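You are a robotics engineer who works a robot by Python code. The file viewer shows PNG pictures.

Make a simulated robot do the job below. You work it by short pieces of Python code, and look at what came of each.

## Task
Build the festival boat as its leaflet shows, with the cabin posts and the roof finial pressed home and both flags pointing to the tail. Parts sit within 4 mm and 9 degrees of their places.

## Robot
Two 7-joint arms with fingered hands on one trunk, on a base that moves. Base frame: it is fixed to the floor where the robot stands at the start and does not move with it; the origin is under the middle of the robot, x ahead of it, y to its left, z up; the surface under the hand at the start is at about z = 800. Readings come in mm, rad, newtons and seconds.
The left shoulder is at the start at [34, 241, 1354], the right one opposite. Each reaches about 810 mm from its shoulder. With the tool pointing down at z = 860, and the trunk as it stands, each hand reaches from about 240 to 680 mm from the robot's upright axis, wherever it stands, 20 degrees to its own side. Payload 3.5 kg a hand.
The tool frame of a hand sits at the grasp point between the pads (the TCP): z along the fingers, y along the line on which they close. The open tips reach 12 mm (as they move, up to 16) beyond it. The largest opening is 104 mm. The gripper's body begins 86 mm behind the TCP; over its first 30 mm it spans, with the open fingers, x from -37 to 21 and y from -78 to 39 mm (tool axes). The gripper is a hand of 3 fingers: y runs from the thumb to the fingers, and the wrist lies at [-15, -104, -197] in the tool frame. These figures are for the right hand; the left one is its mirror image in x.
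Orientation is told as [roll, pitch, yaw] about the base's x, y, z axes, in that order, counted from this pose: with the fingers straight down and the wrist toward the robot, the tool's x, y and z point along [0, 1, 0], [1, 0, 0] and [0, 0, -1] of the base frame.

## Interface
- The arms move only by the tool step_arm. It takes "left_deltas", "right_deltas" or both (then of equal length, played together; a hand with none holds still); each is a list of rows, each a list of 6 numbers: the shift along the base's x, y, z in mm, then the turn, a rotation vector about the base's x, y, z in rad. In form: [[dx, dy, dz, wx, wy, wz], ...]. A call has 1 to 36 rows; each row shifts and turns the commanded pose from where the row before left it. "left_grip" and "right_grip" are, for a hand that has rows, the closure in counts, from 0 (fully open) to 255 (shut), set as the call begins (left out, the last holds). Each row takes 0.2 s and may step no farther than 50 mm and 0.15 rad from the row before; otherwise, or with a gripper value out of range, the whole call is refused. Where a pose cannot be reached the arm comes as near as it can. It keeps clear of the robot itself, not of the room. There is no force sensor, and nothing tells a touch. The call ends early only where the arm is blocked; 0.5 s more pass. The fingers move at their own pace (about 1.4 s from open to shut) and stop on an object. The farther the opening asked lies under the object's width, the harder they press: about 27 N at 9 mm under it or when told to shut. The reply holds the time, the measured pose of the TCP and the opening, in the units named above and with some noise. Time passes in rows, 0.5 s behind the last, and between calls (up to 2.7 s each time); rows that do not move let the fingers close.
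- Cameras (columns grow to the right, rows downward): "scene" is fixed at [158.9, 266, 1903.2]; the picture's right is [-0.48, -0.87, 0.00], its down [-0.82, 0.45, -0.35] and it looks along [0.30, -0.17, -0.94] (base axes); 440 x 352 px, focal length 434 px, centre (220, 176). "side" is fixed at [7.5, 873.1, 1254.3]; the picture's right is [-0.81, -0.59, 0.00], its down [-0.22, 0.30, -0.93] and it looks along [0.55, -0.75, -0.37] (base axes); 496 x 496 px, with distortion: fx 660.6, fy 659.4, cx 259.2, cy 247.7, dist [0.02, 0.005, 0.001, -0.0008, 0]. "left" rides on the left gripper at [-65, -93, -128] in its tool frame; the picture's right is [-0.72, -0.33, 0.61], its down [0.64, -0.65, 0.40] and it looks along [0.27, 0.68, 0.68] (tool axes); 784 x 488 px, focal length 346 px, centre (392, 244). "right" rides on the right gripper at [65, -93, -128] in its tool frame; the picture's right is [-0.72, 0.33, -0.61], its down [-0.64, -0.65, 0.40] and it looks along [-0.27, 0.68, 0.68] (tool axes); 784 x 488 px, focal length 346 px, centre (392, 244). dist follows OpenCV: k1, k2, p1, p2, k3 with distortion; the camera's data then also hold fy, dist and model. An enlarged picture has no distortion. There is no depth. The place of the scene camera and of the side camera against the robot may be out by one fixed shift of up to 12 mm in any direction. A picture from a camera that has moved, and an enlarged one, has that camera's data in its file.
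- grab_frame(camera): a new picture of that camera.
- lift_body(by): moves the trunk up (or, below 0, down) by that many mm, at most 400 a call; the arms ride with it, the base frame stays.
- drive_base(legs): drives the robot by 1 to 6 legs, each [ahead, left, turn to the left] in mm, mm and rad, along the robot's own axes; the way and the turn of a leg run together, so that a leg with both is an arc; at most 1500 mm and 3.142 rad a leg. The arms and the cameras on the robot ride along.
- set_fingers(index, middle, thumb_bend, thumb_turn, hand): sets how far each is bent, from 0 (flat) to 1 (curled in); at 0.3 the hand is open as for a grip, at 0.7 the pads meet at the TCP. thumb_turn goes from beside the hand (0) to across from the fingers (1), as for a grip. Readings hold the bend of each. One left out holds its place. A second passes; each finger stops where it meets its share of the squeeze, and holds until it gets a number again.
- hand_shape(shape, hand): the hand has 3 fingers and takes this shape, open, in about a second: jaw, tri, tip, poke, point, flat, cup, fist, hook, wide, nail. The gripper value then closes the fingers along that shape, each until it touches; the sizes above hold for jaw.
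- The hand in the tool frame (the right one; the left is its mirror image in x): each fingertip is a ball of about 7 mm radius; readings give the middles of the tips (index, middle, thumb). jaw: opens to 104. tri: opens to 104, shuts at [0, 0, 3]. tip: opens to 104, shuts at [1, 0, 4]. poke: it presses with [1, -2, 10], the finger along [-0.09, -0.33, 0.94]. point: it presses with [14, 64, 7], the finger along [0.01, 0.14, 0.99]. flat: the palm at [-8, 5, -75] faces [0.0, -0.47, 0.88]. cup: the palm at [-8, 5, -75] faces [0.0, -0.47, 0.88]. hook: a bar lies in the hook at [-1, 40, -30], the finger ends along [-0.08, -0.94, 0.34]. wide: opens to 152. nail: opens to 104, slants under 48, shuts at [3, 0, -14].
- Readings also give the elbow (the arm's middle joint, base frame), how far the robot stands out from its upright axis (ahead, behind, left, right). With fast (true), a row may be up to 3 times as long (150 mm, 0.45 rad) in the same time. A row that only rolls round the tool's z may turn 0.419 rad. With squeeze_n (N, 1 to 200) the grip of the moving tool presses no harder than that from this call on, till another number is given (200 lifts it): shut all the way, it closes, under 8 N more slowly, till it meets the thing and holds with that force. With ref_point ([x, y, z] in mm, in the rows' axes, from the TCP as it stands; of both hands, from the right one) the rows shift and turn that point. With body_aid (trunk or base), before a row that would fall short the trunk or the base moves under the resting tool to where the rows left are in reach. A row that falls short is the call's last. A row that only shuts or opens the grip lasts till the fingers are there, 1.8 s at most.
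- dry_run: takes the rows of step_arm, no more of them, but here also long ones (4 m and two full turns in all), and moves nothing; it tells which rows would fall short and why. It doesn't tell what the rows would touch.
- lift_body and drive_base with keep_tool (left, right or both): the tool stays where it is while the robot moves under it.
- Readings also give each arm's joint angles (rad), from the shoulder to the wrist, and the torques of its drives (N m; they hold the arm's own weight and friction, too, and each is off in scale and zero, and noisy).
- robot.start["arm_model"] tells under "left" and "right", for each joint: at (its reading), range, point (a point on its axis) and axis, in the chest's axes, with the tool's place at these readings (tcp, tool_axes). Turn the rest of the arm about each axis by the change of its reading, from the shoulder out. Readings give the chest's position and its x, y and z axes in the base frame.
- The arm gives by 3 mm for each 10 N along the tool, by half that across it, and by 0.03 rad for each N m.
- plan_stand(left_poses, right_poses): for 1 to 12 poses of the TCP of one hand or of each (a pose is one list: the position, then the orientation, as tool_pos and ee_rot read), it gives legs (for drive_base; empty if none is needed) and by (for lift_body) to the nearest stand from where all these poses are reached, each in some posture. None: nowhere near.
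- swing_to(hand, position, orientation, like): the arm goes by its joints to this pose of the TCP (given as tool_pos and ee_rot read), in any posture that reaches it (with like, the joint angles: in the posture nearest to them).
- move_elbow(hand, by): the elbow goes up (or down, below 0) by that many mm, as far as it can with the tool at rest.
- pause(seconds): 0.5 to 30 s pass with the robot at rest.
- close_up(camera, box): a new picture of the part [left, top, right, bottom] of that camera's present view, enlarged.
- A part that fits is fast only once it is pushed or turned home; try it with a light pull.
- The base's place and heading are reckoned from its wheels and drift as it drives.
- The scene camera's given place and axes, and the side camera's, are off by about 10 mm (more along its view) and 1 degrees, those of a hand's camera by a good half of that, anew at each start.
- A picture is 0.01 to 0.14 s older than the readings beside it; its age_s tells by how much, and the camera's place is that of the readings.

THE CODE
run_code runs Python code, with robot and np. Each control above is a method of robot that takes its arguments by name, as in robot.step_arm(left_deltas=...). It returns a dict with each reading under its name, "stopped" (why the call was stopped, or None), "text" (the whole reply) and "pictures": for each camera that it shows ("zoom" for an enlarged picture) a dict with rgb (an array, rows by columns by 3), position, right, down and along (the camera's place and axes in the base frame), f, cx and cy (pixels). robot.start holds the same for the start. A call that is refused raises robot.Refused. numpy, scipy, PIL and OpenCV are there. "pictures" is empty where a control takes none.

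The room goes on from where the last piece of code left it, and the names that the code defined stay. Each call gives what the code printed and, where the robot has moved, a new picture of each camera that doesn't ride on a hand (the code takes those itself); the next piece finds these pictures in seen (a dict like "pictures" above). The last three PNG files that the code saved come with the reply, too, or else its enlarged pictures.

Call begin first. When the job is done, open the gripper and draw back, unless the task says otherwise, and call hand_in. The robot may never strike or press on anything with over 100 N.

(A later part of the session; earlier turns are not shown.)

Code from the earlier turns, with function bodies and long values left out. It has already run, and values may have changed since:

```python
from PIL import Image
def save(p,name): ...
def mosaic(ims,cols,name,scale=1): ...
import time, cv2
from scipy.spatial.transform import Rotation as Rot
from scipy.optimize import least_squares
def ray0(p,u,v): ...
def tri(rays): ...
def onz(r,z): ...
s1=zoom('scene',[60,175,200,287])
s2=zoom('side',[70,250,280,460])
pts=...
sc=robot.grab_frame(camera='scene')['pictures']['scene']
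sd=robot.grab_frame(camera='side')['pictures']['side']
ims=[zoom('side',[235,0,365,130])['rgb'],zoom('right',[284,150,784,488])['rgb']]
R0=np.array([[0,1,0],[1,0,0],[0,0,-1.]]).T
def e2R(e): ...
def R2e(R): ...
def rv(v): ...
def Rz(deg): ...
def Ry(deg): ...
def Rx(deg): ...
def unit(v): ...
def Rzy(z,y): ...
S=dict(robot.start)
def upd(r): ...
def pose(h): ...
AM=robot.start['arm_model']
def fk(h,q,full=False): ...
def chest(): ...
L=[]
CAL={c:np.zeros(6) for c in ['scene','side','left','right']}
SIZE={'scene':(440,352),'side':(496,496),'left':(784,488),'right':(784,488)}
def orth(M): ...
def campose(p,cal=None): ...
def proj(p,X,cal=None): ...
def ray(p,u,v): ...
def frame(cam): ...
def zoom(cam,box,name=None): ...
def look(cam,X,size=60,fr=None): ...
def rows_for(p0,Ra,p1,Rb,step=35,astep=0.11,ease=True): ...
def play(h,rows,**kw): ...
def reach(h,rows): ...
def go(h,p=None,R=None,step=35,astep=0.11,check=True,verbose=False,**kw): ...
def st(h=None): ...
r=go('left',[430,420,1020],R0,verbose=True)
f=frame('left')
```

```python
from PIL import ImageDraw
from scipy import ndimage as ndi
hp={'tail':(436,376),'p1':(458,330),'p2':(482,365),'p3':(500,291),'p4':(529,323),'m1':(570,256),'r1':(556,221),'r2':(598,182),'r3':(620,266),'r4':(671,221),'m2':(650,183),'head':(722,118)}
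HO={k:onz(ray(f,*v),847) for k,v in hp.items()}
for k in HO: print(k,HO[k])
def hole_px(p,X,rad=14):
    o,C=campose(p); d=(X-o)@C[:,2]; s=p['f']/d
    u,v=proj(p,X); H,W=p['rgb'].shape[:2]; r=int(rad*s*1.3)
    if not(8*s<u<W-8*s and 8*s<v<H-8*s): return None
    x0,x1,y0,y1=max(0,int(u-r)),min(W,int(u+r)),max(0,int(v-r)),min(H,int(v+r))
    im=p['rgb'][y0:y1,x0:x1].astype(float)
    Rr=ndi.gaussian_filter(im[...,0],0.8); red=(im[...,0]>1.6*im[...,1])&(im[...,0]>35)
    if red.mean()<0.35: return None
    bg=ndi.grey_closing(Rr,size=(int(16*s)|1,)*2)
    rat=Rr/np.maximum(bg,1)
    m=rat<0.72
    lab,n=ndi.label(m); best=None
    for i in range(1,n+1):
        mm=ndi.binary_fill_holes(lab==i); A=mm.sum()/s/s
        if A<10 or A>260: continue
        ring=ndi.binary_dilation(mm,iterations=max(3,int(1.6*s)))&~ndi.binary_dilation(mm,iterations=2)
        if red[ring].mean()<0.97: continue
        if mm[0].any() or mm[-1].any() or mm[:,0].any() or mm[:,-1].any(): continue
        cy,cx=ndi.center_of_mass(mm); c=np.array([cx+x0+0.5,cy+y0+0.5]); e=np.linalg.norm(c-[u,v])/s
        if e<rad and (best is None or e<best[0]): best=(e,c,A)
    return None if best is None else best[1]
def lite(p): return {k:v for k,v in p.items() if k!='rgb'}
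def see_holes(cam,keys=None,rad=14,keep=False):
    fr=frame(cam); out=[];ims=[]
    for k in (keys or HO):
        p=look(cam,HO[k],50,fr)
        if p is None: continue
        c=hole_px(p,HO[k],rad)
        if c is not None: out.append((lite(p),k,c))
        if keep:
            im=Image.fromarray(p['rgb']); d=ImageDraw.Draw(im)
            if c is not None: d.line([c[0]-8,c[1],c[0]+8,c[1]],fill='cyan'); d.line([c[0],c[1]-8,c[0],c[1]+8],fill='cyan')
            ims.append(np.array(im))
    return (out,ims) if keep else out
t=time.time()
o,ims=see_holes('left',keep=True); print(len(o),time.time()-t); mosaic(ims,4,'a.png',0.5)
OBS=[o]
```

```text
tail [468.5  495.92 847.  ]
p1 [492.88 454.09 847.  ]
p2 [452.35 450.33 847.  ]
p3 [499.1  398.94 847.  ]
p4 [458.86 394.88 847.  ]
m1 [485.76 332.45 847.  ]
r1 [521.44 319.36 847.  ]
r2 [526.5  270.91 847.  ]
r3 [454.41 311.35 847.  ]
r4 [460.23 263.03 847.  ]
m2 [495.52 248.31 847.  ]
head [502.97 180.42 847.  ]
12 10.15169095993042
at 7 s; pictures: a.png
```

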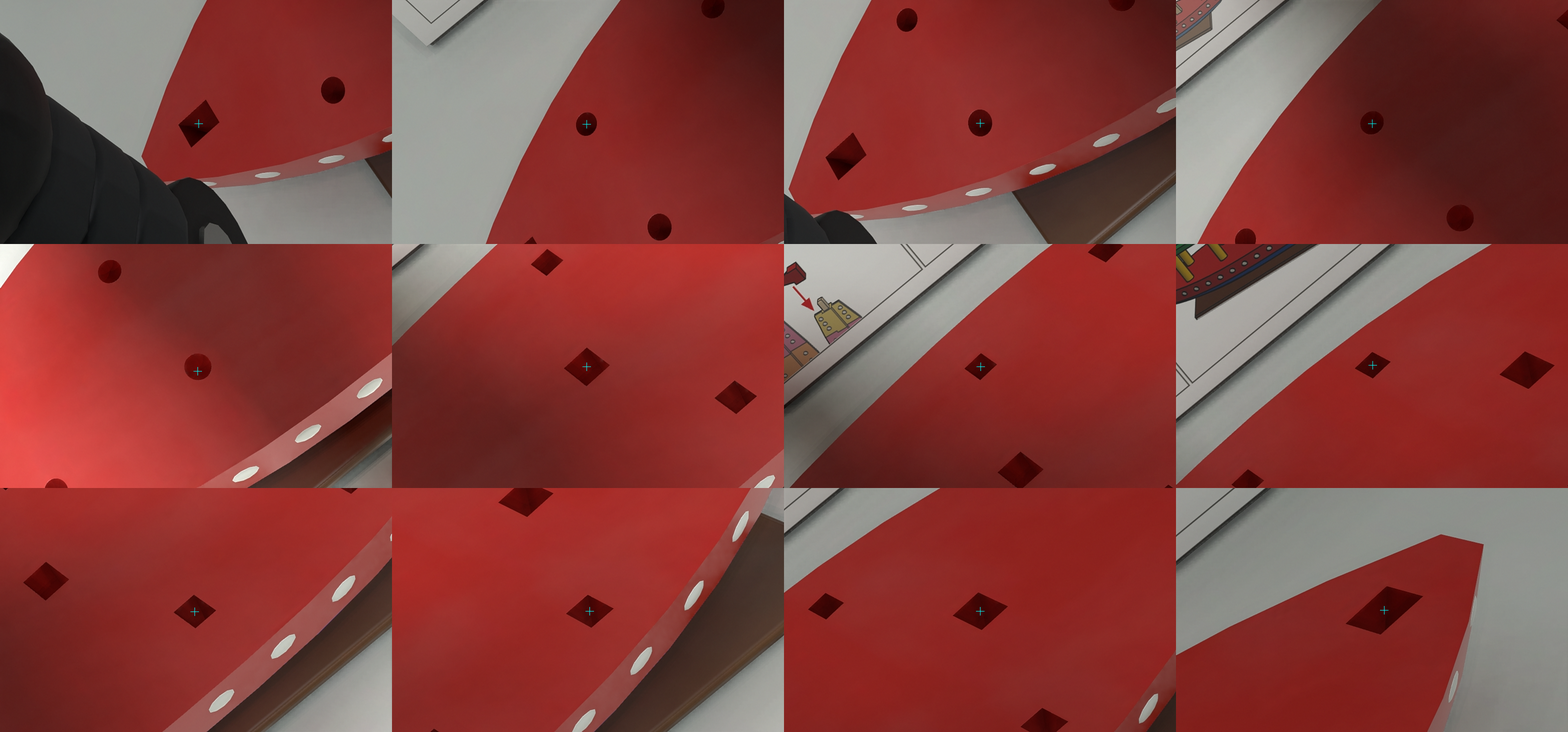

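```python
def hole_px(p,X,rad=14):
    o,C=campose(p); d=(X-o)@C[:,2]; s=p['f']/d
    u,v=proj(p,X); H,W=p['rgb'].shape[:2]; r=int(max(rad,12)*s*1.3)
    if not(8*s<u<W-8*s and 8*s<v<H-8*s): return None
    x0,x1,y0,y1=max(0,int(u-r)),min(W,int(u+r)),max(0,int(v-r)),min(H,int(v+r))
    im=p['rgb'][y0:y1,x0:x1].astype(float); ims=ndi.gaussian_filter(im,(0.8,0.8,0))
    Rr=ims[...,0]*0.25+ims[...,1]+ims[...,2]; red=(ims[...,0]>1.5*ims[...,1])&(ims[...,0]>30)
    if red.mean()<0.3: return None
    bg=ndi.grey_closing(Rr,size=(int(16*s)|1,)*2)
    rat=Rr/np.maximum(bg,1)
    m=rat<0.66
    lab,n=ndi.label(m); best=None
    for i in range(1,n+1):
        mm=lab==i
        if mm.sum()/s/s<8: continue
        mm=ndi.binary_fill_holes(mm); A=mm.sum()/s/s
        if A>260: continue
        ring=ndi.binary_dilation(mm,iterations=max(3,int(1.6*s)))&~ndi.binary_dilation(mm,iterations=2)
        if red[ring].mean()<0.97: continue
        if mm[0].any() or mm[-1].any() or mm[:,0].any() or mm[:,-1].any(): continue
        cy,cx=ndi.center_of_mass(mm); c=np.array([cx+x0+0.5,cy+y0+0.5]); e=np.linalg.norm(c-[u,v])/s
        if e<rad and (best is None or e<best[0]): best=(e,c,A)
    return None if best is None else best[1]
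OBS=[see_holes('left')]
poses=[([420,400,960],Rz(0)@R0),([400,330,980],Rz(35)@R0),([440,480,980],Rz(-35)@R0),([440,380,1000],Ry(20)@R0),([420,420,980],Rx(20)@R0),([430,380,980],Rx(-25)@Rz(20)@R0),([450,330,1000],Rz(65)@R0)]
for p,R in poses:
    try:
        go('left',p,R); upd(robot.pause(seconds=0.5))
    except RuntimeError as e:
        print(p,e); continue
    o=see_holes('left'); OBS.append(o); print(p,len(o),S['left_tool_pos'])
```

```text
[420, 400, 960] 11 [420.5, 401.0, 959.2]
left err [-1.5 -2.8  1.1] [ 0.05 -0.67 -0.11] deg
[400, 330, 980] 12 [398.5, 327.4, 981.0]
left err [ 0.7  5.1 -1. ] [0.11 0.06 0.11] deg
[440, 480, 980] 12 [440.6, 485.2, 978.9]
left err [-0.3 -3.3 -0.1] [-0.16  0.28  0.06] deg
[440, 380, 1000] 11 [440.0, 376.6, 999.8]
left err [ 1.4  1.4 -0.4] [ 0.11 -0.11  0.29] deg
[420, 420, 980] 11 [421.2, 420.6, 979.2]
left err [-2.6 -0.1 -0.7] [ 0.07 -0.04 -0.33] deg
[430, 380, 980] 9 [427.3, 380.0, 979.2]
[450, 330, 1000] 11 [451.1, 330.3, 1001.6]
at 25 s; pictures: scene, side, 190_zoom.png, 191_zoom.png, 192_zoom.png
```

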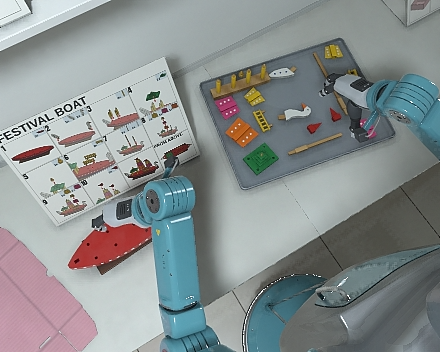

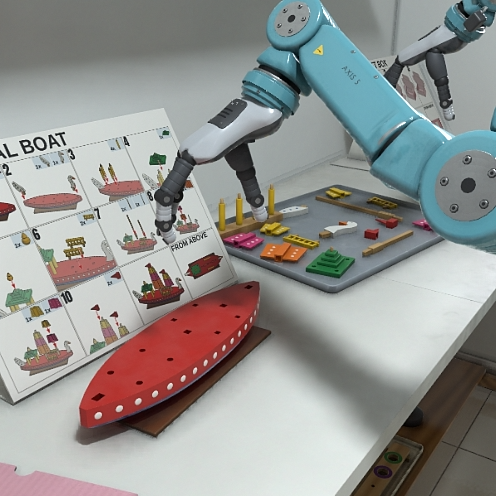

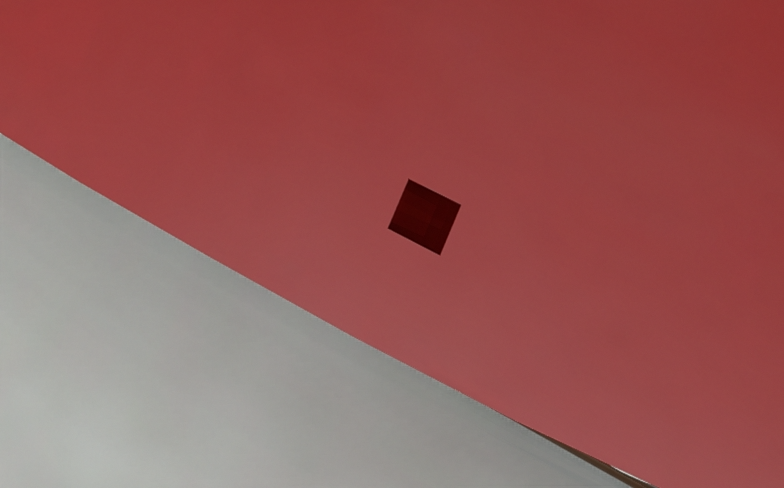

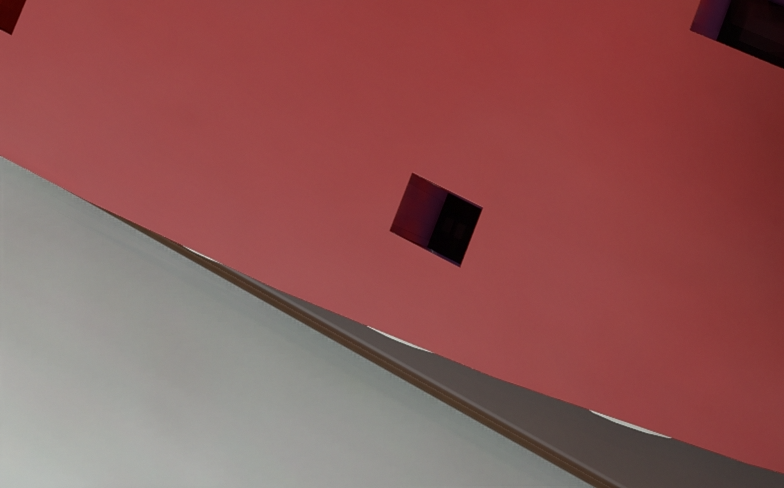

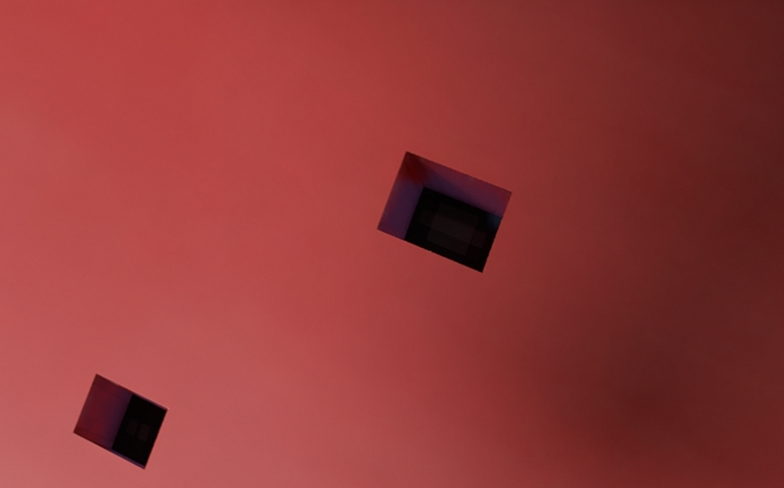

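```python
keys=list(HO)
def ba(OBS,cams,perview=False,sig=(0.5,0.002)):
    n=len(keys); nc=len(cams)
    def res(x,det=False):
        P=x[:3*n].reshape(n,3); out=[];V=[]
        for j,o in enumerate(OBS):
            e=[]
            for p,k,c in o:
                cal=x[3*n+6*cams.index(p['cam']):][:6].copy()
                if perview and p['cam'] in('left','right'): cal=cal+x[3*n+6*nc+6*j:][:6]
                X=P[keys.index(k)]; d=np.linalg.norm(X-p['position'])
                e.append((proj(p,X,cal)-c)*d/p['f'])
            V.append(np.array(e)); out.append(np.ravel(e)/0.1)
        for i,c in enumerate(cams): out.append(x[3*n+6*i:][:6]/np.array([15,15,15,.03,.03,.03]))
        if perview: out.append((x[3*n+6*nc:].reshape(-1,6)/np.repeat(sig,3)).ravel())
        return V if det else np.concatenate(out)
    x0=np.r_[np.ravel([HO[k] for k in keys]),np.ravel([CAL[c] for c in cams]),np.zeros(6*len(OBS) if perview else 0)]
    s=least_squares(res,x0,loss='soft_l1',x_scale='jac')
    return s.x,res(s.x,True)
x,V=ba(OBS,['left'])
print(x[:36].reshape(-1,3)); print(x[36:39],np.degrees(x[39:42]))
for v in V: print(v.mean(0),v.std(0))
x,V=ba(OBS,['left'],True)
print(x[:36].reshape(-1,3)); print(x[36:39],np.degrees(x[39:42])); print(x[42:].reshape(-1,6)*[1,1,1,1000,1000,1000])
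for v in V: print(v.mean(0),v.std(0))
```

```text
[[474.06 494.2  850.21]
 [498.17 455.   851.71]
 [459.15 450.38 851.36]
 [504.31 401.17 852.92]
 [465.29 396.47 852.68]
 [492.03 337.35 854.  ]
 [526.12 324.8  854.24]
 [531.65 277.99 855.04]
 [461.95 316.91 854.09]
 [467.46 270.15 855.05]
 [501.61 256.55 855.39]
 [509.25 191.46 857.12]]
[-3.97  0.86 12.09] [ 0.39  0.02 -1.  ]
[-0.09  0.11] [0.14 0.16]
[-0.04  0.81] [0.18 0.2 ]
[0.04 1.23] [0.07 0.14]
[ 0.12 -2.24] [0.1  0.27]
[ 0.01 -0.11] [0.66 0.25]
[-0.34 -0.1 ] [0.2  0.35]
[-0.19 -0.22] [0.39 0.18]
[ 0.42 -0.07] [0.44 0.11]
[[473.5  495.26 850.85]
 [498.08 456.19 851.01]
 [458.66 451.51 850.97]
 [504.5  401.96 851.11]
 [465.08 397.27 851.1 ]
 [492.15 337.52 851.21]
 [526.64 324.64 851.29]
 [532.23 277.33 851.37]
 [461.61 316.9  851.26]
 [467.19 269.61 851.38]
 [501.8  255.73 851.37]
 [509.64 189.68 851.47]]
[-1.18 -1.46  9.9 ] [-0.01 -0.51 -0.3 ]
[[-0.14 -0.11  0.29  0.58  1.   -0.94]
 [ 0.16  0.84  0.75 -1.43  0.22  0.03]
 [ 0.36  0.75 -0.32 -1.67  0.    0.86]
 [ 0.14 -1.16  0.05  0.92 -0.26 -0.14]
 [-0.12  0.06 -0.22  0.84 -0.07  0.19]
 [-0.69  0.05 -1.18 -0.9  -1.59 -0.75]
 [-0.26 -0.1  -0.12  0.12 -0.75  1.06]
 [ 0.4  -0.37  0.48  1.13  1.35 -0.28]]
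[-0.  0.] [0.02 0.03]
[0. 0.] [0.01 0.01]
[0. 0.] [0.01 0.01]
[ 0. -0.] [0.01 0.01]
[-0.  0.] [0.02 0.04]
[-0.  0.] [0.02 0.01]
[-0. -0.] [0.02 0.02]
[ 0. -0.] [0.02 0.02]
at 25 s; pictures: none, as the robot has not moved
```

```python
P=x[:36].reshape(-1,3).copy(); P[:,2]=P[:,2].mean(); HO={k:P[i] for i,k in enumerate(keys)}; CAL['left']=x[36:42].copy()
def holes_full(cam,rad=8):
    fr=frame(cam); W,H=SIZE[cam]
    uv=proj(fr,np.array(list(HO.values()))); out=[]
    ok=(uv[:,0]>0)&(uv[:,0]<W)&(uv[:,1]>0)&(uv[:,1]<H)
    if ok.sum()==0: return out
    lo=uv[ok].min(0)-25; hi=uv[ok].max(0)+25; h=min(H,max(hi[1]-lo[1],(hi[0]-lo[0])*H/W)); w=h*W/H; c=(lo+hi)/2
    l=min(max(c[0]-w/2,0),W-w); t=min(max(c[1]-h/2,0),H-h)
    p=zoom(cam,[l,t,l+w,t+h])
    for k in HO:
        c=hole_px(p,HO[k],rad)
        if c is not None: out.append((lite(p),k,c))
    return out
def pnp(o):
    # rigid world correction D (true = D(reading)), about the tool point
    cam=o[0][0]['cam']; pt=pose(cam)[0] if cam in('left','right') else HO['m1']
    def res(x):
        Rm=rv(x[3:]); e=[]
        for p,k,c in o:
            X=Rm.T@(HO[k]-pt-x[:3])+pt
            e.append((proj(p,X)-c)*np.linalg.norm(X-p['position'])/p['f']/0.05)
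        return np.r_[np.ravel(e),x[:3]/10,x[3:]/0.02]
    s=least_squares(res,np.zeros(6),loss='soft_l1',x_scale='jac')
    return s.x,np.sqrt(np.mean(res(s.x)[:-6]**2))*0.05
go('left',[430,410,970],R0)
cmd=np.array([430,410,970.]); LOG=[]
for d in [[0,0,0],[0,1,0],[0,1,0],[0,1,0],[0,-1,0],[0,-1,0],[0,-1,0],[0,30,0],[0,-30,0],[0,-30,0],[0,30,0],[1,0,0],[1,0,0],[-1,0,0],[-1,0,0],[0,0,-1],[0,0,-1],[0,0,2]]:
    upd(robot.step_arm(left_deltas=[d+[0,0,0],[0]*6])); cmd=cmd+d
    o=holes_full('left'); c,e=pnp(o); m=pose('left')[0]
    print(d,'read-cmd',m-cmd,'true-cmd',m+c[:3]-cmd,'rot',np.array(S['left_ee_rot'])*1000,c[3:]*1000,len(o),round(e,3))
save(frame('left'),'a.png')
```

```text
[0, 0, 0] read-cmd [ 0.6 -1.1 -1.1] true-cmd [ 0.34 -0.79 -0.07] rot [ 1. -9. -2.] [ 2.89 -0.63  0.75] 11 0.048
[0, 1, 0] read-cmd [ 0.2 -1.8 -1.2] true-cmd [-0.09 -1.72 -1.61] rot [ 1. -9. -2.] [ 4.02  2.61 -0.84] 11 0.04
[0, 1, 0] read-cmd [ 2.6 -0.7 -1.4] true-cmd [ 1.77 -1.2  -0.44] rot [ 1. -9. -2.] [0.51 3.07 0.62] 11 0.061
[0, 1, 0] read-cmd [ 0.6 -0.1 -0.8] true-cmd [ 1.79 -0.71  0.01] rot [ 1. -9. -2.] [ 2.09 -0.15  0.77] 11 0.046
[0, -1, 0] read-cmd [ 0.9  1.5 -1.4] true-cmd [ 0.93  1.61 -1.25] rot [ 1. -9. -2.] [1.35 0.44 0.58] 11 0.052
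[0, -1, 0] read-cmd [-0.2 -0.1 -2.2] true-cmd [ 0.63 -0.05 -0.33] rot [ 1. -9. -2.] [ 0.88  1.32 -0.56] 11 0.048
[0, -1, 0] read-cmd [ 0.8 -0.3 -0.9] true-cmd [ 0.51  0.73 -0.67] rot [ 1. -9. -2.] [ 2.99 -1.39  0.26] 11 0.048
[0, 30, 0] read-cmd [ 2.  -1.   0.4] true-cmd [ 2.21 -1.23  1.3 ] rot [ 1. -9. -2.] [1.54 0.49 0.43] 12 0.035
[0, -30, 0] read-cmd [ 3.5 -0.2 -1.7] true-cmd [ 2.95  0.12 -1.  ] rot [ 2. -9.  0.] [2.45 4.25 0.75] 11 0.043
[0, -30, 0] read-cmd [ 3.8 -2.7 -2.7] true-cmd [ 2.98 -3.03 -1.58] rot [ 1. -9. -2.] [4.48 0.33 0.64] 10 0.034
[0, 30, 0] read-cmd [ 2.6 -2.  -2.7] true-cmd [ 3.01 -2.34 -1.69] rot [ 1. -9. -2.] [2.67 0.7  1.37] 11 0.04
[1, 0, 0] read-cmd [ 2.8 -1.9 -2.2] true-cmd [ 2.33 -2.82 -0.92] rot [ 1. -9. -2.] [ 1.87  1.34 -0.43] 11 0.04
[1, 0, 0] read-cmd [ 1.3 -2.3 -2.9] true-cmd [ 1.16 -2.29 -3.37] rot [ 1. -9. -2.] [ 2.78 -0.69 -0.  ] 11 0.036
[-1, 0, 0] read-cmd [ 2.  -1.7 -2. ] true-cmd [ 2.89 -2.38 -1.05] rot [ 1. -9. -2.] [1.84 2.94 0.24] 11 0.048
[-1, 0, 0] read-cmd [ 1.4 -2.6 -1.6] true-cmd [ 2.47 -2.92 -1.27] rot [ 2. -9. -2.] [ 3.56  0.16 -0.14] 11 0.043
[0, 0, -1] read-cmd [-0.3 -1.8 -2.7] true-cmd [ 0.24 -2.18 -2.31] rot [ 1. -9. -2.] [ 1.1  -0.13 -0.15] 11 0.051
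[0, 0, -1] read-cmd [-0.7 -2.9 -2.9] true-cmd [-0.8  -2.61 -0.46] rot [ 1. -9. -2.] [ 3.67 -1.74 -0.81] 11 0.045
[0, 0, 2] read-cmd [-0.8 -1.6 -1.4] true-cmd [-0.9  -1.67 -2.31] rot [ 1. -9. -2.] [ 1.89  1.9  -1.28] 11 0.042
at 39 s; pictures: scene, side, a.png
```

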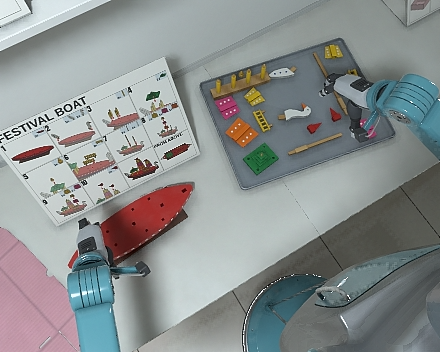

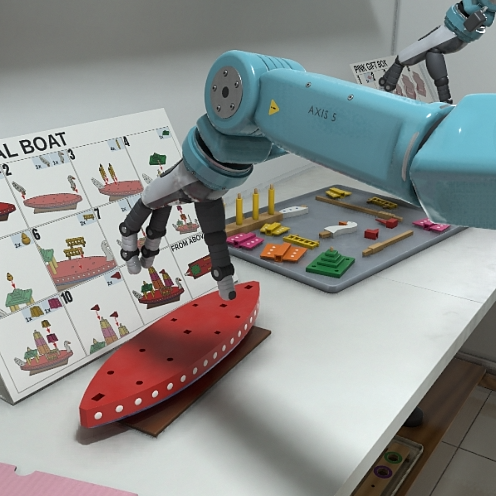

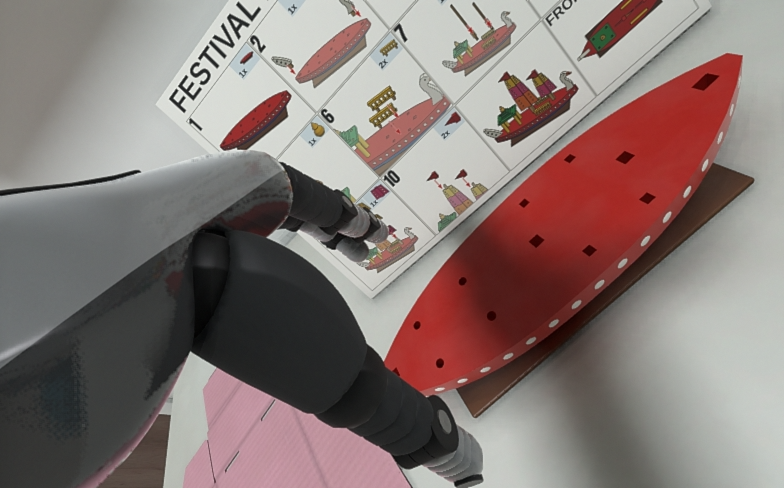

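```python
def trial(rows,n):
    global cmd
    for i in range(n):
        m0=pose('left')[0]
        upd(robot.step_arm(left_deltas=rows)); d=np.sum(rows,0)[:3]; m=pose('left')[0]
        print(len(rows),d,'step err',m-m0-d,S['left_ee_rot'],S['left_joint angles'])
trial([[0]*6],4)
trial([[0]*6]*6,3)
trial([[0.2,0,0,0,0,0]],4)
trial([[0,0,0.5,0,0,0]]*10,4)
trial([[0,0,-5,0,0,0]],4)
```

```text
1 [0 0 0] step err [0.  0.  0.1] [0.001, -0.009, -0.002] [-0.033, 0.885, -0.044, 1.871, 0.698, -1.026, 0.3]
1 [0 0 0] step err [ 0.   0.1 -0.1] [0.001, -0.009, -0.002] [-0.033, 0.885, -0.044, 1.869, 0.698, -1.026, 0.3]
1 [0 0 0] step err [0. 0. 0.] [0.001, -0.009, -0.002] [-0.033, 0.885, -0.044, 1.869, 0.698, -1.026, 0.3]
1 [0 0 0] step err [0. 0. 0.] [0.001, -0.009, -0.002] [-0.033, 0.885, -0.044, 1.869, 0.698, -1.026, 0.3]
6 [0 0 0] step err [0. 0. 0.] [0.001, -0.009, -0.002] [-0.033, 0.885, -0.044, 1.869, 0.698, -1.026, 0.3]
6 [0 0 0] step err [0. 0. 0.] [0.001, -0.009, -0.002] [-0.033, 0.885, -0.044, 1.869, 0.698, -1.026, 0.3]
6 [0 0 0] step err [ 0.  -0.1  0. ] [0.001, -0.009, -0.002] [-0.033, 0.885, -0.044, 1.869, 0.698, -1.026, 0.3]
1 [0.2 0.  0. ] step err [ 0.5  0.7 -0.3] [0.001, -0.009, -0.002] [-0.031, 0.885, -0.044, 1.866, 0.702, -1.025, 0.297]
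1 [0.2 0.  0. ] step err [-0.2  0.   0.1] [0.001, -0.009, -0.002] [-0.031, 0.885, -0.044, 1.866, 0.7, -1.025, 0.297]
1 [0.2 0.  0. ] step err [ 0.9  0.5 -1.8] [0.001, -0.009, -0.002] [-0.031, 0.885, -0.044, 1.864, 0.7, -1.021, 0.297]
1 [0.2 0.  0. ] step err [-0.2 -0.1  0. ] [0.001, -0.009, -0.002] [-0.031, 0.885, -0.044, 1.864, 0.7, -1.021, 0.297]
10 [0. 0. 5.] step err [ 0.2 -0.1  1.6] [0.001, -0.009, -0.002] [-0.03, 0.892, -0.038, 1.876, 0.705, -1.035, 0.302]
10 [0. 0. 5.] step err [-0.3  0.6  1.4] [0.001, -0.009, -0.002] [-0.03, 0.899, -0.031, 1.888, 0.712, -1.045, 0.307]
10 [0. 0. 5.] step err [-0.6 -1.2 -1.4] [0.001, -0.009, -0.002] [-0.028, 0.908, -0.026, 1.897, 0.721, -1.058, 0.311]
10 [0. 0. 5.] step err [ 0.3  0.8 -0.5] [0.001, -0.009, -0.002] [-0.026, 0.915, -0.019, 1.906, 0.728, -1.068, 0.314]
1 [ 0  0 -5] step err [ 0.1 -0.4  1.2] [0.001, -0.009, -0.002] [-0.028, 0.908, -0.026, 1.895, 0.723, -1.056, 0.309]
1 [ 0  0 -5] step err [ 0.9 -1.8 -1. ] [0.001, -0.009, -0.002] [-0.024, 0.897, -0.035, 1.887, 0.712, -1.047, 0.307]
1 [ 0  0 -5] step err [-0.5  2.6 -0.7] [0.001, -0.008, -0.002] [-0.033, 0.894, -0.037, 1.876, 0.707, -1.031, 0.302]
1 [ 0  0 -5] step err [ 0.3 -0.4  2.6] [0.001, -0.009, -0.002] [-0.03, 0.887, -0.045, 1.864, 0.7, -1.025, 0.298]
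at 57 s; pictures: scene, side
```

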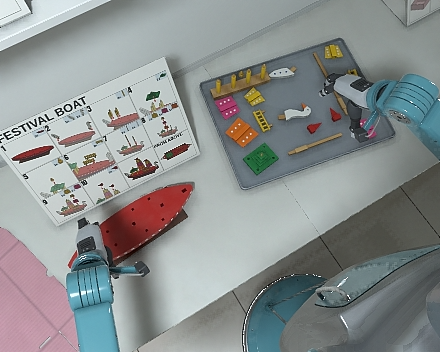

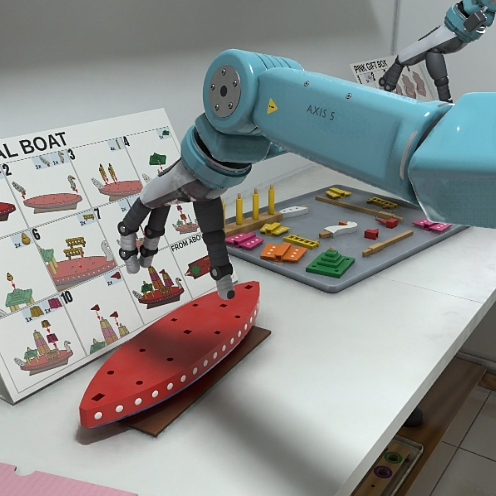

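```python
acc=np.zeros(3); m0=pose('left')[0]; D=[]
for i in range(30):
    d=np.array([0,0,1.0*(-1)**i]); upd(robot.step_arm(left_deltas=[list(d)+[0,0,0]])); acc+=d
    D.append(pose('left')[0]-m0-acc)
D=np.array(D); print(D.T); print(D.std(0),np.diff(D,axis=0).std(0))
print('turns')
trial([[0,0,0,0,0,0.003]],3); trial([[0,0,0,0,0,-0.003]],3)
print('lift')
for by in [5,5,-5,-5,-2,-2,4,20,-20]:
    m0=pose('left')[0]; upd(robot.lift_body(by=by)); print(by,pose('left')[0]-m0,S['left_ee_rot'],S['chest position'],S['chest axes'][0],S['time_s'])
```

```text
[[-0.6 -0.1 -0.1  0.4  0.5  0.5 -0.8 -0.5 -1.6 -1.8 -1.8 -1.8 -1.4 -1.2 -1.5  0.  -0.3  0.2 -0.3  0.1  1.8 -1.1 -0.3 -0.4 -1.  -1.5 -1.4 -0.6 -0.9
  -0.3]
 [-0.4  0.4  0.4 -0.8 -0.7 -0.7 -0.8 -1.1  0.7  0.1  0.1  0.   0.4  0.4  0.4  0.2  0.  -0.2 -0.7  0.4  0.2 -0.8 -1.4 -0.6  1.2  1.2 -0.6  0.8  0.
  -0.1]
 [-0.1 -0.5 -1.6 -0.5 -1.5 -0.4 -0.6 -0.1 -1.  -0.4 -1.5 -0.4 -2.8 -1.2 -0.2 -0.6 -0.5 -1.2 -0.2 -0.2 -0.5  0.2 -0.8 -1.2 -2.4 -1.9 -1.9 -1.1 -0.9
  -1.3]]
[0.83 0.64 0.71] [0.84 0.8  0.91]
turns
1 [0. 0. 0.] step err [ 0.  -0.2 -0.1] [0.001, -0.009, -0.002] [-0.035, 0.888, -0.042, 1.869, 0.7, -1.023, 0.298]
1 [0. 0. 0.] step err [0.  0.2 0.6] [0.0, -0.008, 0.006] [-0.035, 0.885, -0.04, 1.873, 0.693, -1.028, 0.309]
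1 [0. 0. 0.] step err [-0.2 -1.   0.1] [0.0, -0.008, 0.006] [-0.03, 0.883, -0.044, 1.869, 0.691, -1.03, 0.309]
1 [0. 0. 0.] step err [-0.1  0.1  0. ] [0.0, -0.008, 0.006] [-0.03, 0.883, -0.044, 1.869, 0.691, -1.03, 0.309]
1 [0. 0. 0.] step err [ 0.5  0.6 -0.5] [0.0, -0.008, 0.006] [-0.03, 0.881, -0.045, 1.868, 0.689, -1.028, 0.309]
1 [0. 0. 0.] step err [ 0.  -0.1  0. ] [0.002, -0.009, 0.0] [-0.03, 0.885, -0.045, 1.866, 0.698, -1.023, 0.3]
lift
5 [ 0.9 -0.4  5.4] [0.002, -0.009, -0.002] [13.7, 0.1, 1360.4] [0.9993, 0.0, -0.0377] 74.4
5 [0.2 0.2 3.6] [0.002, -0.009, -0.002] [12.6, -0.1, 1364.9] [0.9994, 0.0, -0.0359] 75.2
-5 [-1.7 -0.3 -3.9] [0.003, -0.009, -0.002] [13.1, -0.5, 1358.6] [0.9993, 0.0, -0.0377] 76.1
-5 [ 0.4  1.7 -4.6] [0.003, -0.009, -0.002] [13.7, -0.1, 1355.2] [0.9992, 0.0, -0.0391] 76.9
-2 [ 0.4 -0.1 -2.9] [0.002, -0.009, -0.002] [13.7, 0.6, 1352.8] [0.9992, 0.0, -0.0403] 77.6
-2 [ 1.2 -1.5 -2.3] [0.002, -0.009, -0.002] [14.6, 0.1, 1351.3] [0.9992, 0.0, -0.0412] 78.4
4 [-1.7  0.3  4.2] [0.002, -0.008, -0.002] [13.8, -0.4, 1354.0] [0.9992, 0.0, -0.04] 79.2
20 [ 0.4 -0.3 19.8] [0.002, -0.009, -0.002] [11.5, -1.1, 1373.1] [0.9995, 0.0, -0.0326] 80.2
-20 [ -0.8  -0.3 -18.2] [0.002, -0.009, -0.002] [14.6, 0.8, 1354.9] [0.9992, 0.0, -0.039] 81.2
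at 81 s; pictures: scene, side
```

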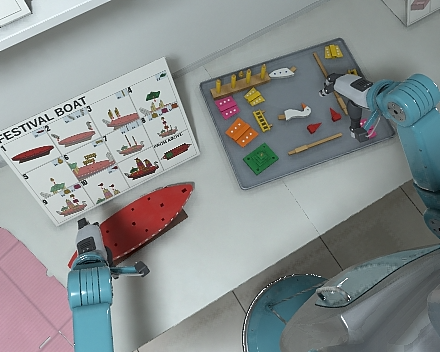

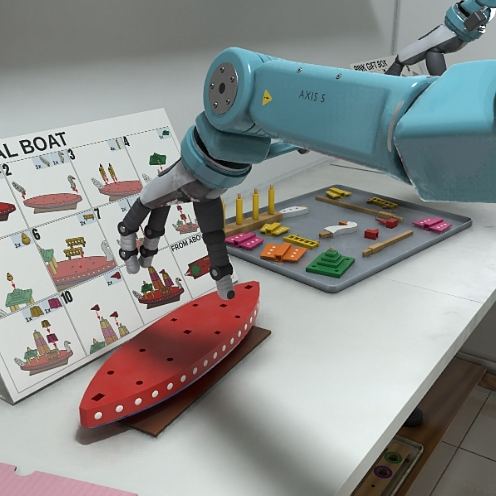

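```python
fr0=frame('left'); ks=['p2','m1','head']
ref=[lite(look('left',HO[k],40,fr0)) for k in ks]
def truepos():
    rays=[]
    for k,r_ in zip(ks,ref):
        p=look('left',HO[k],40,fr0); c=hole_px(p,HO[k],6)
        rays.append((HO[k],ray(r_,*c)[1]))
    X,e=tri(rays); return X,e
X0,e=truepos(); m0=pose('left')[0]; acc=np.zeros(3); T=[]
for d in [[0,0,1],[0,0,-1]]*4+[[0,0,5],[0,0,-5]]*2+[[1,0,0],[-1,0,0],[0,1,0],[0,-1,0]]:
    upd(robot.step_arm(left_deltas=[d+[0,0,0],[0]*6])); acc+=d
    X,e=truepos(); print(d,'true',X-X0-acc,'read',pose('left')[0]-m0-acc,np.array(e))
for by in [-5,5,-5,5]:
    upd(robot.lift_body(by=by)); acc[2]+=by
    X,e=truepos(); print(by,'true',X-X0-acc,'read',pose('left')[0]-m0-acc,np.array(e))
Image.new('RGB',(8,8)).save('a.png')
```

```text
[0, 0, 1] true [ 0.23 -0.02 -1.35] read [ 0.2  0.  -1.3] [0.16 0.11 0.18]
[0, 0, -1] true [ 0.31 -0.09 -0.37] read [ 0.3  0.  -0.3] [0.16 0.11 0.18]
[0, 0, 1] true [ 0.31 -0.13 -0.39] read [ 1.  0. -2.] [0.15 0.1  0.17]
[0, 0, -1] true [ 1.27 -0.51  0.71] read [ 1.7  0.5 -0.1] [0.17 0.11 0.19]
[0, 0, 1] true [ 1.23 -0.59 -0.37] read [ 1.7  0.4 -1.2] [0.17 0.12 0.18]
[0, 0, -1] true [ 1.16 -0.61 -0.1 ] read [ 0.9  0.4 -1.7] [0.14 0.1  0.16]
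[0, 0, 1] true [ 0.22 -0.21 -0.44] read [ 0.8 -0.1 -1.1] [0.15 0.11 0.17]
[0, 0, -1] true [ 0.24 -0.06 -0.19] read [-0.9  0.4 -0.9] [0.15 0.12 0.17]
[0, 0, 5] true [-0.58 -0.36 -0.77] read [-0.3  1.3 -0.6] [0.19 0.12 0.22]
[0, 0, -5] true [-0.92 -0.68 -0.39] read [-0.2  0.7 -2.3] [0.13 0.1  0.14]
[0, 0, 5] true [-0.74 -0.8  -0.87] read [-0.1  1.4 -1.7] [0.2  0.11 0.22]
[0, 0, -5] true [-0.09 -0.81 -0.93] read [ 0.   0.5 -1.5] [0.15 0.12 0.17]
[1, 0, 0] true [ 0.02 -0.24 -0.97] read [ 0.4  1.9 -1.7] [0.16 0.12 0.18]
[-1, 0, 0] true [-0.15 -0.42 -1.16] read [ 0.4  0.5 -2.4] [0.15 0.1  0.17]
[0, 1, 0] true [-0.85 -0.73 -1.34] read [-0.2  1.  -1.3] [0.18 0.13 0.2 ]
[0, -1, 0] true [-0.42  0.28 -0.45] read [ 1.2  1.7 -0.6] [0.19 0.13 0.21]
-5 true [ 0.01 -0.23 -0.26] read [-0.9  1.  -0.8] [0.16 0.11 0.18]
5 true [-0.26 -0.09 -0.4 ] read [ 0.3  1.  -0.5] [0.17 0.12 0.19]
-5 true [ 0.24 -0.01 -0.82] read [ 0.5  1.1 -0.9] [0.16 0.1  0.17]
5 true [-0.21  0.05 -0.61] read [ 1.  2. -2.] [0.18 0.13 0.19]
at 93 s; pictures: scene, side, a.png
```

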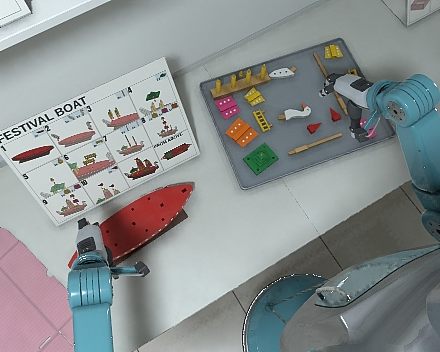

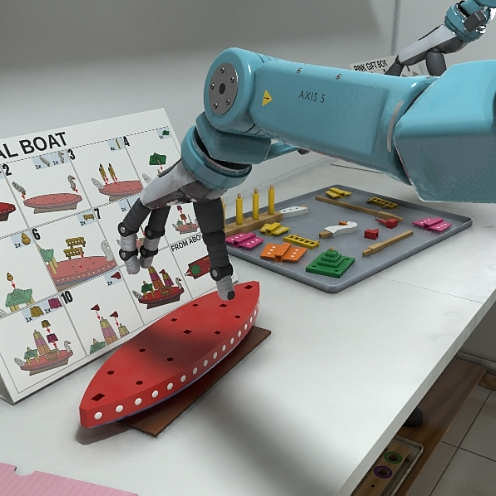

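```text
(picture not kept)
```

```python
CMD={}
def sync(h=None):
    for h in ([h] if h else ['left','right']): CMD[h]=list(pose(h))
sync()
def play(h,rows,blend=0.0,**kw):
    for i in range(0,len(rows),36):
        ch=rows[i:i+36]
        r=upd(robot.step_arm(**{h+'_deltas':[list(map(float,a)) for a in ch]},**kw))
        for a in ch: CMD[h][0]=CMD[h][0]+np.array(a[:3]); CMD[h][1]=rv(a[3:])@CMD[h][1]
        if r['stopped']: sync(h); break
    if blend:
        p,R=pose(h); CMD[h][0]=CMD[h][0]+blend*(p-CMD[h][0]); CMD[h][1]=rv(blend*Rot.from_matrix(R@CMD[h][1].T).as_rotvec())@CMD[h][1]
    return r
def go(h,p=None,R=None,step=35,astep=0.11,check=True,verbose=False,blend=0.4,**kw):
    p0,Ra=CMD[h]; p=p0 if p is None else np.array(p,float); R=Ra if R is None else R
    rows=rows_for(p0,Ra,p,R,step,astep)
    if check:
        ok,t=reach(h,rows if len(rows)<=36 else [list(map(float,np.sum(rows,0)))])
        if not ok: raise RuntimeError(t)
    r=play(h,rows,blend,**kw)
    p1,R1=pose(h); e=p1-p; a=Rot.from_matrix(R1@R.T).as_rotvec()
    if verbose or np.linalg.norm(e)>3 or np.linalg.norm(a)>0.02: print(h,'err',e,np.degrees(a),'deg')
    if r['stopped']: raise RuntimeError(r['stopped'])
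    return r
def blank(): Image.new('RGB',(8,8)).save('a.png')
poses=[([400,400,930],R0),([400,400,1080],R0),([400,250,1000],R0),([430,520,1020],R0),([440,520,1020],Rz(-50)@R0),([380,450,950],Rz(-20)@Rx(25)@R0),([420,350,950],Rz(30)@Ry(25)@R0),([430,330,1050],Rz(45)@R0),([400,330,1000],Rz(10)@Rx(-35)@R0)]
for p,R in poses:
    try: go('left',p,R)
    except RuntimeError as e:
        print(p,e); continue
    o=holes_full('left'); print(p,len(o),S['left_tool_pos'],pnp(o) if len(o)>3 else '')
    if len(o)>3: OBS.append(o)
go('left',[400,520,1050],R0); st(); blank()
```

```text
[400, 400, 930] 11 [399.9, 398.8, 930.4] (array([ 0.63,  1.08,  1.65,  0.  , -0.  , -0.  ]), np.float64(0.0634275246093942))
[400, 400, 1080] 12 [399.1, 399.0, 1081.5] (array([ 1.04, -0.87, -1.41,  0.  , -0.  ,  0.  ]), np.float64(0.03934934589597604))
[400, 250, 1000] 8 [400.9, 248.5, 999.4] (array([-1.12,  2.12,  0.21,  0.  ,  0.  ,  0.  ]), np.float64(0.03655946296553263))
[430, 520, 1020] 9 [429.9, 518.6, 1020.5] (array([-1.11, -1.78,  0.37,  0.  ,  0.  ,  0.  ]), np.float64(0.022881310604635163))
[440, 520, 1020] 12 [439.7, 521.2, 1019.0] (array([-0.1 ,  0.05,  0.73,  0.  , -0.  , -0.  ]), np.float64(0.08727318845860783))
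[380, 450, 950] 10 [380.0, 451.4, 952.3] (array([ 0.71,  0.03,  0.31,  0.  , -0.  ,  0.  ]), np.float64(0.030714232694208057))
[420, 350, 950] 10 [420.9, 349.3, 949.9] (array([ 0.54, -0.9 ,  0.18,  0.  ,  0.  , -0.  ]), np.float64(0.03987015146859668))
[430, 330, 1050] 11 [428.8, 330.0, 1051.0] (array([ 0.8 , -0.22,  0.14,  0.  , -0.  ,  0.  ]), np.float64(0.03152098833519266))
[400, 330, 1000] 7 [401.0, 330.2, 999.8] (array([ 1.22, -0.35,  0.78,  0.  ,  0.  ,  0.  ]), np.float64(0.021153980376852097))
left err [-3.6  3.  -1. ] [ 0.17 -0.06  0.06] deg
left [396.4, 523.0, 1049.0] [0.003, -0.001, 0.001] w 103.7 q [-0.269, 1.04, 0.436, 1.796, 1.1, -1.103, -0.019] elb [17.8, 508.9, 1209.8]
right [439.1, -174.9, 1057.0] [-0.001, 0.001, 0.0] w 103.4 q [0.279, 0.01, -0.192, 2.178, -0.066, -1.777, 0.168] elb [134.7, -238.3, 1066.6]
chest [14.2, -0.3, 1353.7] [0.9992, 0.0, -0.0398] base [0.1, -1.6, 0.001]
at 113 s; pictures: scene, side, a.png
```

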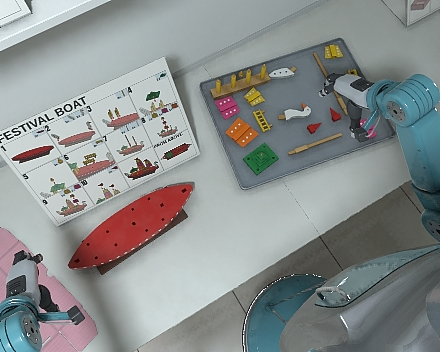

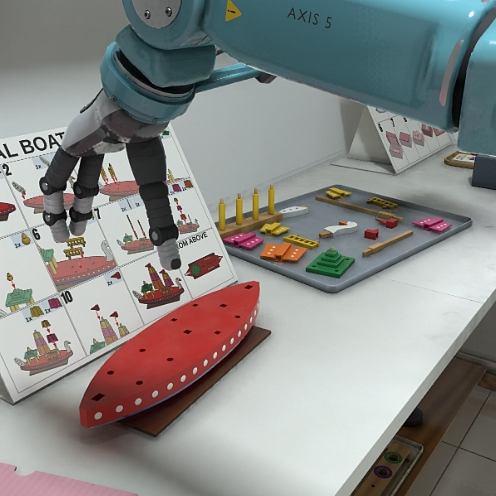

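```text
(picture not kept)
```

```python
upd(robot.pause(seconds=1)); st('left')
for cam,off in [('scene',None),('side',None)]:
    pass
# fixed cameras: seed from hand-picked pixels
s1['cam']='scene'; s2['cam']='side'
for cam,s_,i in [('scene',s1,0),('side',s2,1)]:
    def res(c): return np.r_[np.ravel([proj(s_,HO[k],c)-pts[k][i] for k in pts]),c/[10,10,15,.02,.02,.02]]
    CAL[cam]=least_squares(res,np.zeros(6)).x; print(cam,CAL[cam])
    o=see_holes(cam,rad=6); print(len(o)); OBS.append(o)
poses=[([430,80,1040],Rz(30)@R0),([440,140,980],Rz(20)@R0),([430,160,950],Rz(0)@R0),([430,100,960],Rz(55)@R0),([420,180,1050],Rz(10)@Ry(20)@R0),([400,180,980],Rz(20)@Rx(-25)@R0),([400,200,1000],Rz(20)@Rx(25)@R0),([420,180,1000],Rz(-20)@R0),([350,150,1000],Rz(40)@Ry(-15)@R0),([420,150,1120],Rz(30)@R0)]
for p,R in poses:
    try: go('right',p,R)
    except RuntimeError as e:
        print(p,e); continue
    upd(robot.pause(seconds=0.5))
    o=holes_full('right',14)
    if len(o)>3:
        print(p,len(o),S['right_tool_pos'],pnp(o)); OBS.append(o)
    else: print(p,len(o))
save(frame('right'),'a.png')
```

```text
left [396.2, 522.6, 1048.6] [0.003, -0.001, 0.001] w 103.7 q [-0.269, 1.038, 0.436, 1.798, 1.098, -1.103, -0.017] elb [17.2, 507.3, 1210.0]
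chest [14.1, -0.3, 1353.7] [0.9992, 0.0, -0.0397] base [0.1, -1.6, 0.001]
scene [-2.97  1.48  8.74 -0.   -0.01 -0.01]
12
side [ 5.97  1.32  4.19 -0.    0.01 -0.01]
12
[430, 80, 1040] 4 [431.1, 78.4, 1041.0] (array([-4.06,  7.69,  4.99,  0.01, -0.01,  0.  ]), np.float64(0.03626995483740589))
[440, 140, 980] 9 [439.5, 140.0, 978.1] (array([-2.39,  6.96,  5.15,  0.01, -0.01,  0.  ]), np.float64(0.041116983415843626))
right err [-0.4  3.1  1.3] [ 0.06  0.06 -0.  ] deg
[430, 160, 950] 7 [430.0, 162.8, 951.6] (array([-1.12,  7.36,  4.66,  0.01, -0.01,  0.  ]), np.float64(0.03205442377810739))
[430, 100, 960] 11 [429.9, 101.3, 961.2] (array([-4.02,  5.17,  4.76,  0.01, -0.  ,  0.  ]), np.float64(0.06001472416686293))
[420, 180, 1050] 9 [420.9, 178.0, 1050.8] (array([ 0.06,  7.36,  4.11,  0.01, -0.01, -0.  ]), np.float64(0.09087042518005785))
[400, 180, 980] right hand would fall short: row 3, 4, 5, 6, 7 (row 3: joint 2 at its end (1 is at the shoulder); short by 11.0 mm and 0.087 rad; no clear posture reaches the last pose from here; it does with the base 71.0 mm ahead and 71.0 to the left; it does with the tool turned by [0.244, 0.087, 0.0] rad about the base axes; with body_aid the robot looks for a place from which the rows are in reach)
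[400, 200, 1000] 11 [399.7, 200.3, 999.2] (array([-0.5 ,  4.83,  6.2 ,  0.01, -0.01, -0.  ]), np.float64(0.027360531963860558))
[420, 180, 1000] right hand would fall short: row 8 (row 8: joint 2 at its end (1 is at the shoulder); short by 2.0 mm and 0.052 rad; no clear posture reaches the last pose from here; it does with the base 71.0 mm ahead and 71.0 to the left; it does with the tool turned by [0.244, 0.105, 0.0] rad about the base axes; with body_aid the robot looks for a place from which the rows are in reach)
[350, 150, 1000] 11 [348.5, 152.0, 1001.3] (array([-4.18,  4.65,  4.  ,  0.01, -0.  ,  0.  ]), np.float64(0.04553325036840475))
[420, 150, 1120] 11 [418.8, 149.7, 1118.1] (array([-3.84,  6.69,  4.15,  0.01, -0.  ,  0.  ]), np.float64(0.05000256159244601))
at 134 s; pictures: scene, side, a.png
```

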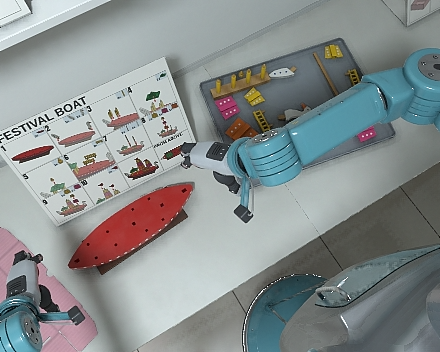

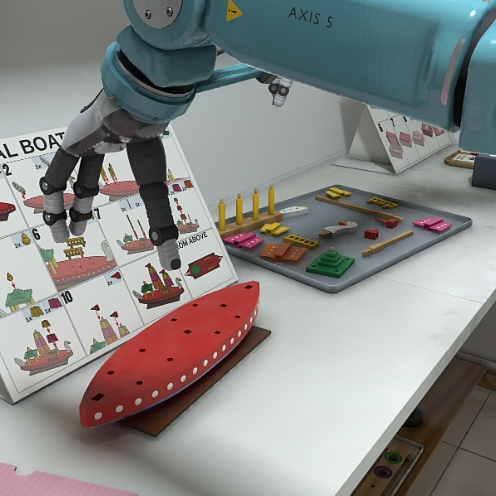

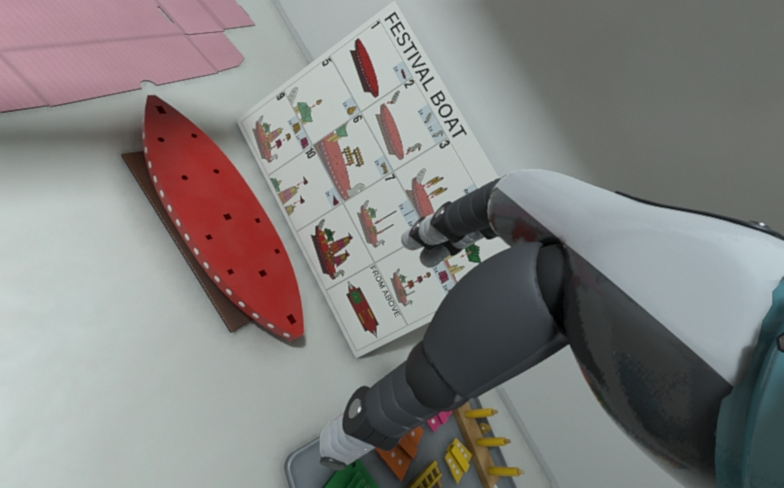

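```python
cams=['left','right','scene','side']
def ba2(OBS):
    n=len(keys); nc=4
    pre=[]
    for o in OBS:
        p0=o[0][0]; C=orth(np.column_stack([p0['right'],p0['down'],p0['along']]))
        pre.append((p0['cam'],np.array(p0['position'],float),C,np.array([keys.index(k) for _,k,_ in o]),np.array([[(c[0]-p['cx'])/p['f'],(c[1]-p['cy'])/p['f']] for p,_,c in o])))
    def res(x,det=False):
        P=np.c_[x[:2*n].reshape(n,2),np.full(n,x[2*n])]; cal=x[2*n+1:][:24].reshape(4,6); pv=x[2*n+25:].reshape(-1,6); out=[];V=[]
        for j,(cam,o,C,idx,uv) in enumerate(pre):
            c=cal[cams.index(cam)]; o2=o+C@c[:3]; C2=C@rv(c[3:])
            if cam in('left','right'): o2=o2+pv[j,:3]; C2=rv(pv[j,3:])@C2
            Y=(P[idx]-o2)@C2; e=(Y[:,:2]/Y[:,2:]-uv)*Y[:,2:]; V.append(e); out.append(e.ravel()/0.06)
        out.append((cal/np.array([12,12,12,.03,.03,.03])).ravel()); out.append((pv/np.repeat([0.6,0.001],3)).ravel())
        return (P,cal,pv,V) if det else np.concatenate(out)
    x0=np.r_[np.ravel([HO[k][:2] for k in keys]),HO['m1'][2],np.ravel([CAL[c] for c in cams]),np.zeros(6*len(OBS))]
    s=least_squares(res,x0,loss='soft_l1',x_scale='jac',f_scale=2)
    sd=np.sqrt(np.diag(np.linalg.inv(s.jac.T@s.jac)))
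    return res(s.x,True),sd
(P,cal,pv,V),sd=ba2(OBS)
print(P); print(cal*[1,1,1,1000,1000,1000]); print(sd[:25]); print(sd[25:49].reshape(4,6)*[1,1,1,1000,1000,1000]); print(pv*[1,1,1,1000,1000,1000]); print(np.array([v.std() for v in V]))
HO={k:P[i] for i,k in enumerate(keys)}
for i,c in enumerate(cams): CAL[c]=cal[i].copy()
HU=unit(HO['head']-HO['tail']); HP=np.cross([0,0,1],HU); HC=(HO['head']+HO['tail'])/2
print(HU,HP,HC)
for k in keys: print(k,(HO[k]-HC)@HU,(HO[k]-HC)@HP)
```

```text
[[472.62 495.78 849.72]
 [497.53 456.47 849.72]
 [457.78 451.66 849.72]
 [504.12 401.83 849.72]
 [464.39 397.   849.72]
 [491.85 336.84 849.72]
 [526.67 323.91 849.72]
 [532.44 276.21 849.72]
 [461.11 315.97 849.72]
 [466.86 268.3  849.72]
 [501.81 254.36 849.72]
 [509.84 187.78 849.72]]
[[ -0.09  -1.65   7.97  -2.28 -11.09  -5.45]
 [ -1.28  -2.87  -7.12  11.87   0.07   4.21]
 [ -0.87   0.79   1.18  -1.77  -8.87 -10.15]
 [  9.64   3.83   0.13  -0.09   3.83 -10.02]]
[0.38 0.4  0.36 0.36 0.37 0.36 0.35 0.33 0.35 0.33 0.34 0.32 0.35 0.33 0.36 0.36 0.35 0.33 0.36 0.36 0.36 0.37 0.39 0.45 0.63]
[[0.44 0.41 0.63 0.81 0.59 0.85]
 [0.57 0.55 0.73 0.89 0.81 0.88]
 [2.53 2.7  1.87 2.39 2.28 1.21]
 [1.07 0.81 1.47 0.64 1.23 0.86]]
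[[ 0.37  0.24  0.2  -1.83  0.15 -0.12]
 [-0.24  0.74 -1.34 -0.22  0.68  0.58]
 [-1.37 -0.63 -0.52  0.2   0.92  0.47]
 [ 0.2  -1.12  0.28 -0.65 -0.11 -0.36]
 [ 0.18 -0.04 -0.04 -1.35 -0.49  0.31]
 [-0.58 -0.07  1.43  0.24 -0.03  1.28]
 [ 0.08  0.47 -0.2   0.54 -0.11 -0.05]
 [ 0.52  0.19 -0.4  -0.01 -0.17 -0.69]
 [ 0.24  1.17  0.88  0.87 -1.54 -1.2 ]
 [ 0.84 -0.57 -0.79 -0.86 -0.7   0.13]
 [-0.94  0.76  0.14  1.37  2.22  0.56]
 [-1.29 -0.48  0.26 -0.41  0.63  0.53]
 [-0.21  0.41  0.53  0.58 -0.39 -1.45]
 [ 0.27  0.05 -0.05 -0.28  0.49  0.17]
 [ 0.   -0.85 -0.87  1.12  0.54 -2.33]
 [ 0.52  0.03  0.66  0.26 -0.83  0.22]
 [ 0.83 -0.43 -0.   -0.31  0.12  1.32]
 [-0.   -0.   -0.    0.    0.   -0.  ]
 [-0.   -0.   -0.   -0.   -0.    0.  ]
 [-0.53  0.41  0.46  0.33  0.07  0.95]
 [ 0.07 -0.12  0.16 -0.65  0.44  0.45]
 [-0.27 -0.27 -0.42 -0.19  0.23 -0.89]
 [ 0.54  0.18 -0.2  -0.19 -0.7  -0.16]
 [ 0.27 -0.08 -0.2  -0.25 -0.53  0.16]
 [ 0.57  0.36 -0.1   1.06 -0.44 -0.18]
 [-0.19 -0.5  -0.18  0.24  0.66 -0.31]
 [-0.62  0.15  0.32 -0.08  0.35 -0.04]]
[0.03 0.01 0.01 0.01 0.03 0.02 0.02 0.02 0.06 0.03 0.04 0.02 0.07 0.03 0.03 0.03 0.03 0.04 0.03 0.03 0.03 0.03 0.05 0.08 0.02 0.04 0.04]
[ 0.12 -0.99  0.  ] [ 0.99  0.12 -0.  ] [491.23 341.78 849.72]
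tail -155.12362265374531 -4.185107760514171e-16
p1 -113.10323602583045 20.015810588497214
p2 -113.10140480886525 -20.029902476959336
p3 -58.07281879350228 20.000666306689432
p4 -58.04326802743913 -20.02291434188896
m1 4.9738033859949775 0.02505009971420507
r1 21.993597875413943 33.04141033083091
r2 70.0381428081992 33.042420860658865
r3 22.01172353677792 -32.99550643590536
r4 70.03023280480019 -33.00859523686908
m2 88.05411144563584 0.011139721876912544
head 155.12362265374534 -2.9912415170218026e-15
at 134 s; pictures: none, as the robot has not moved
```

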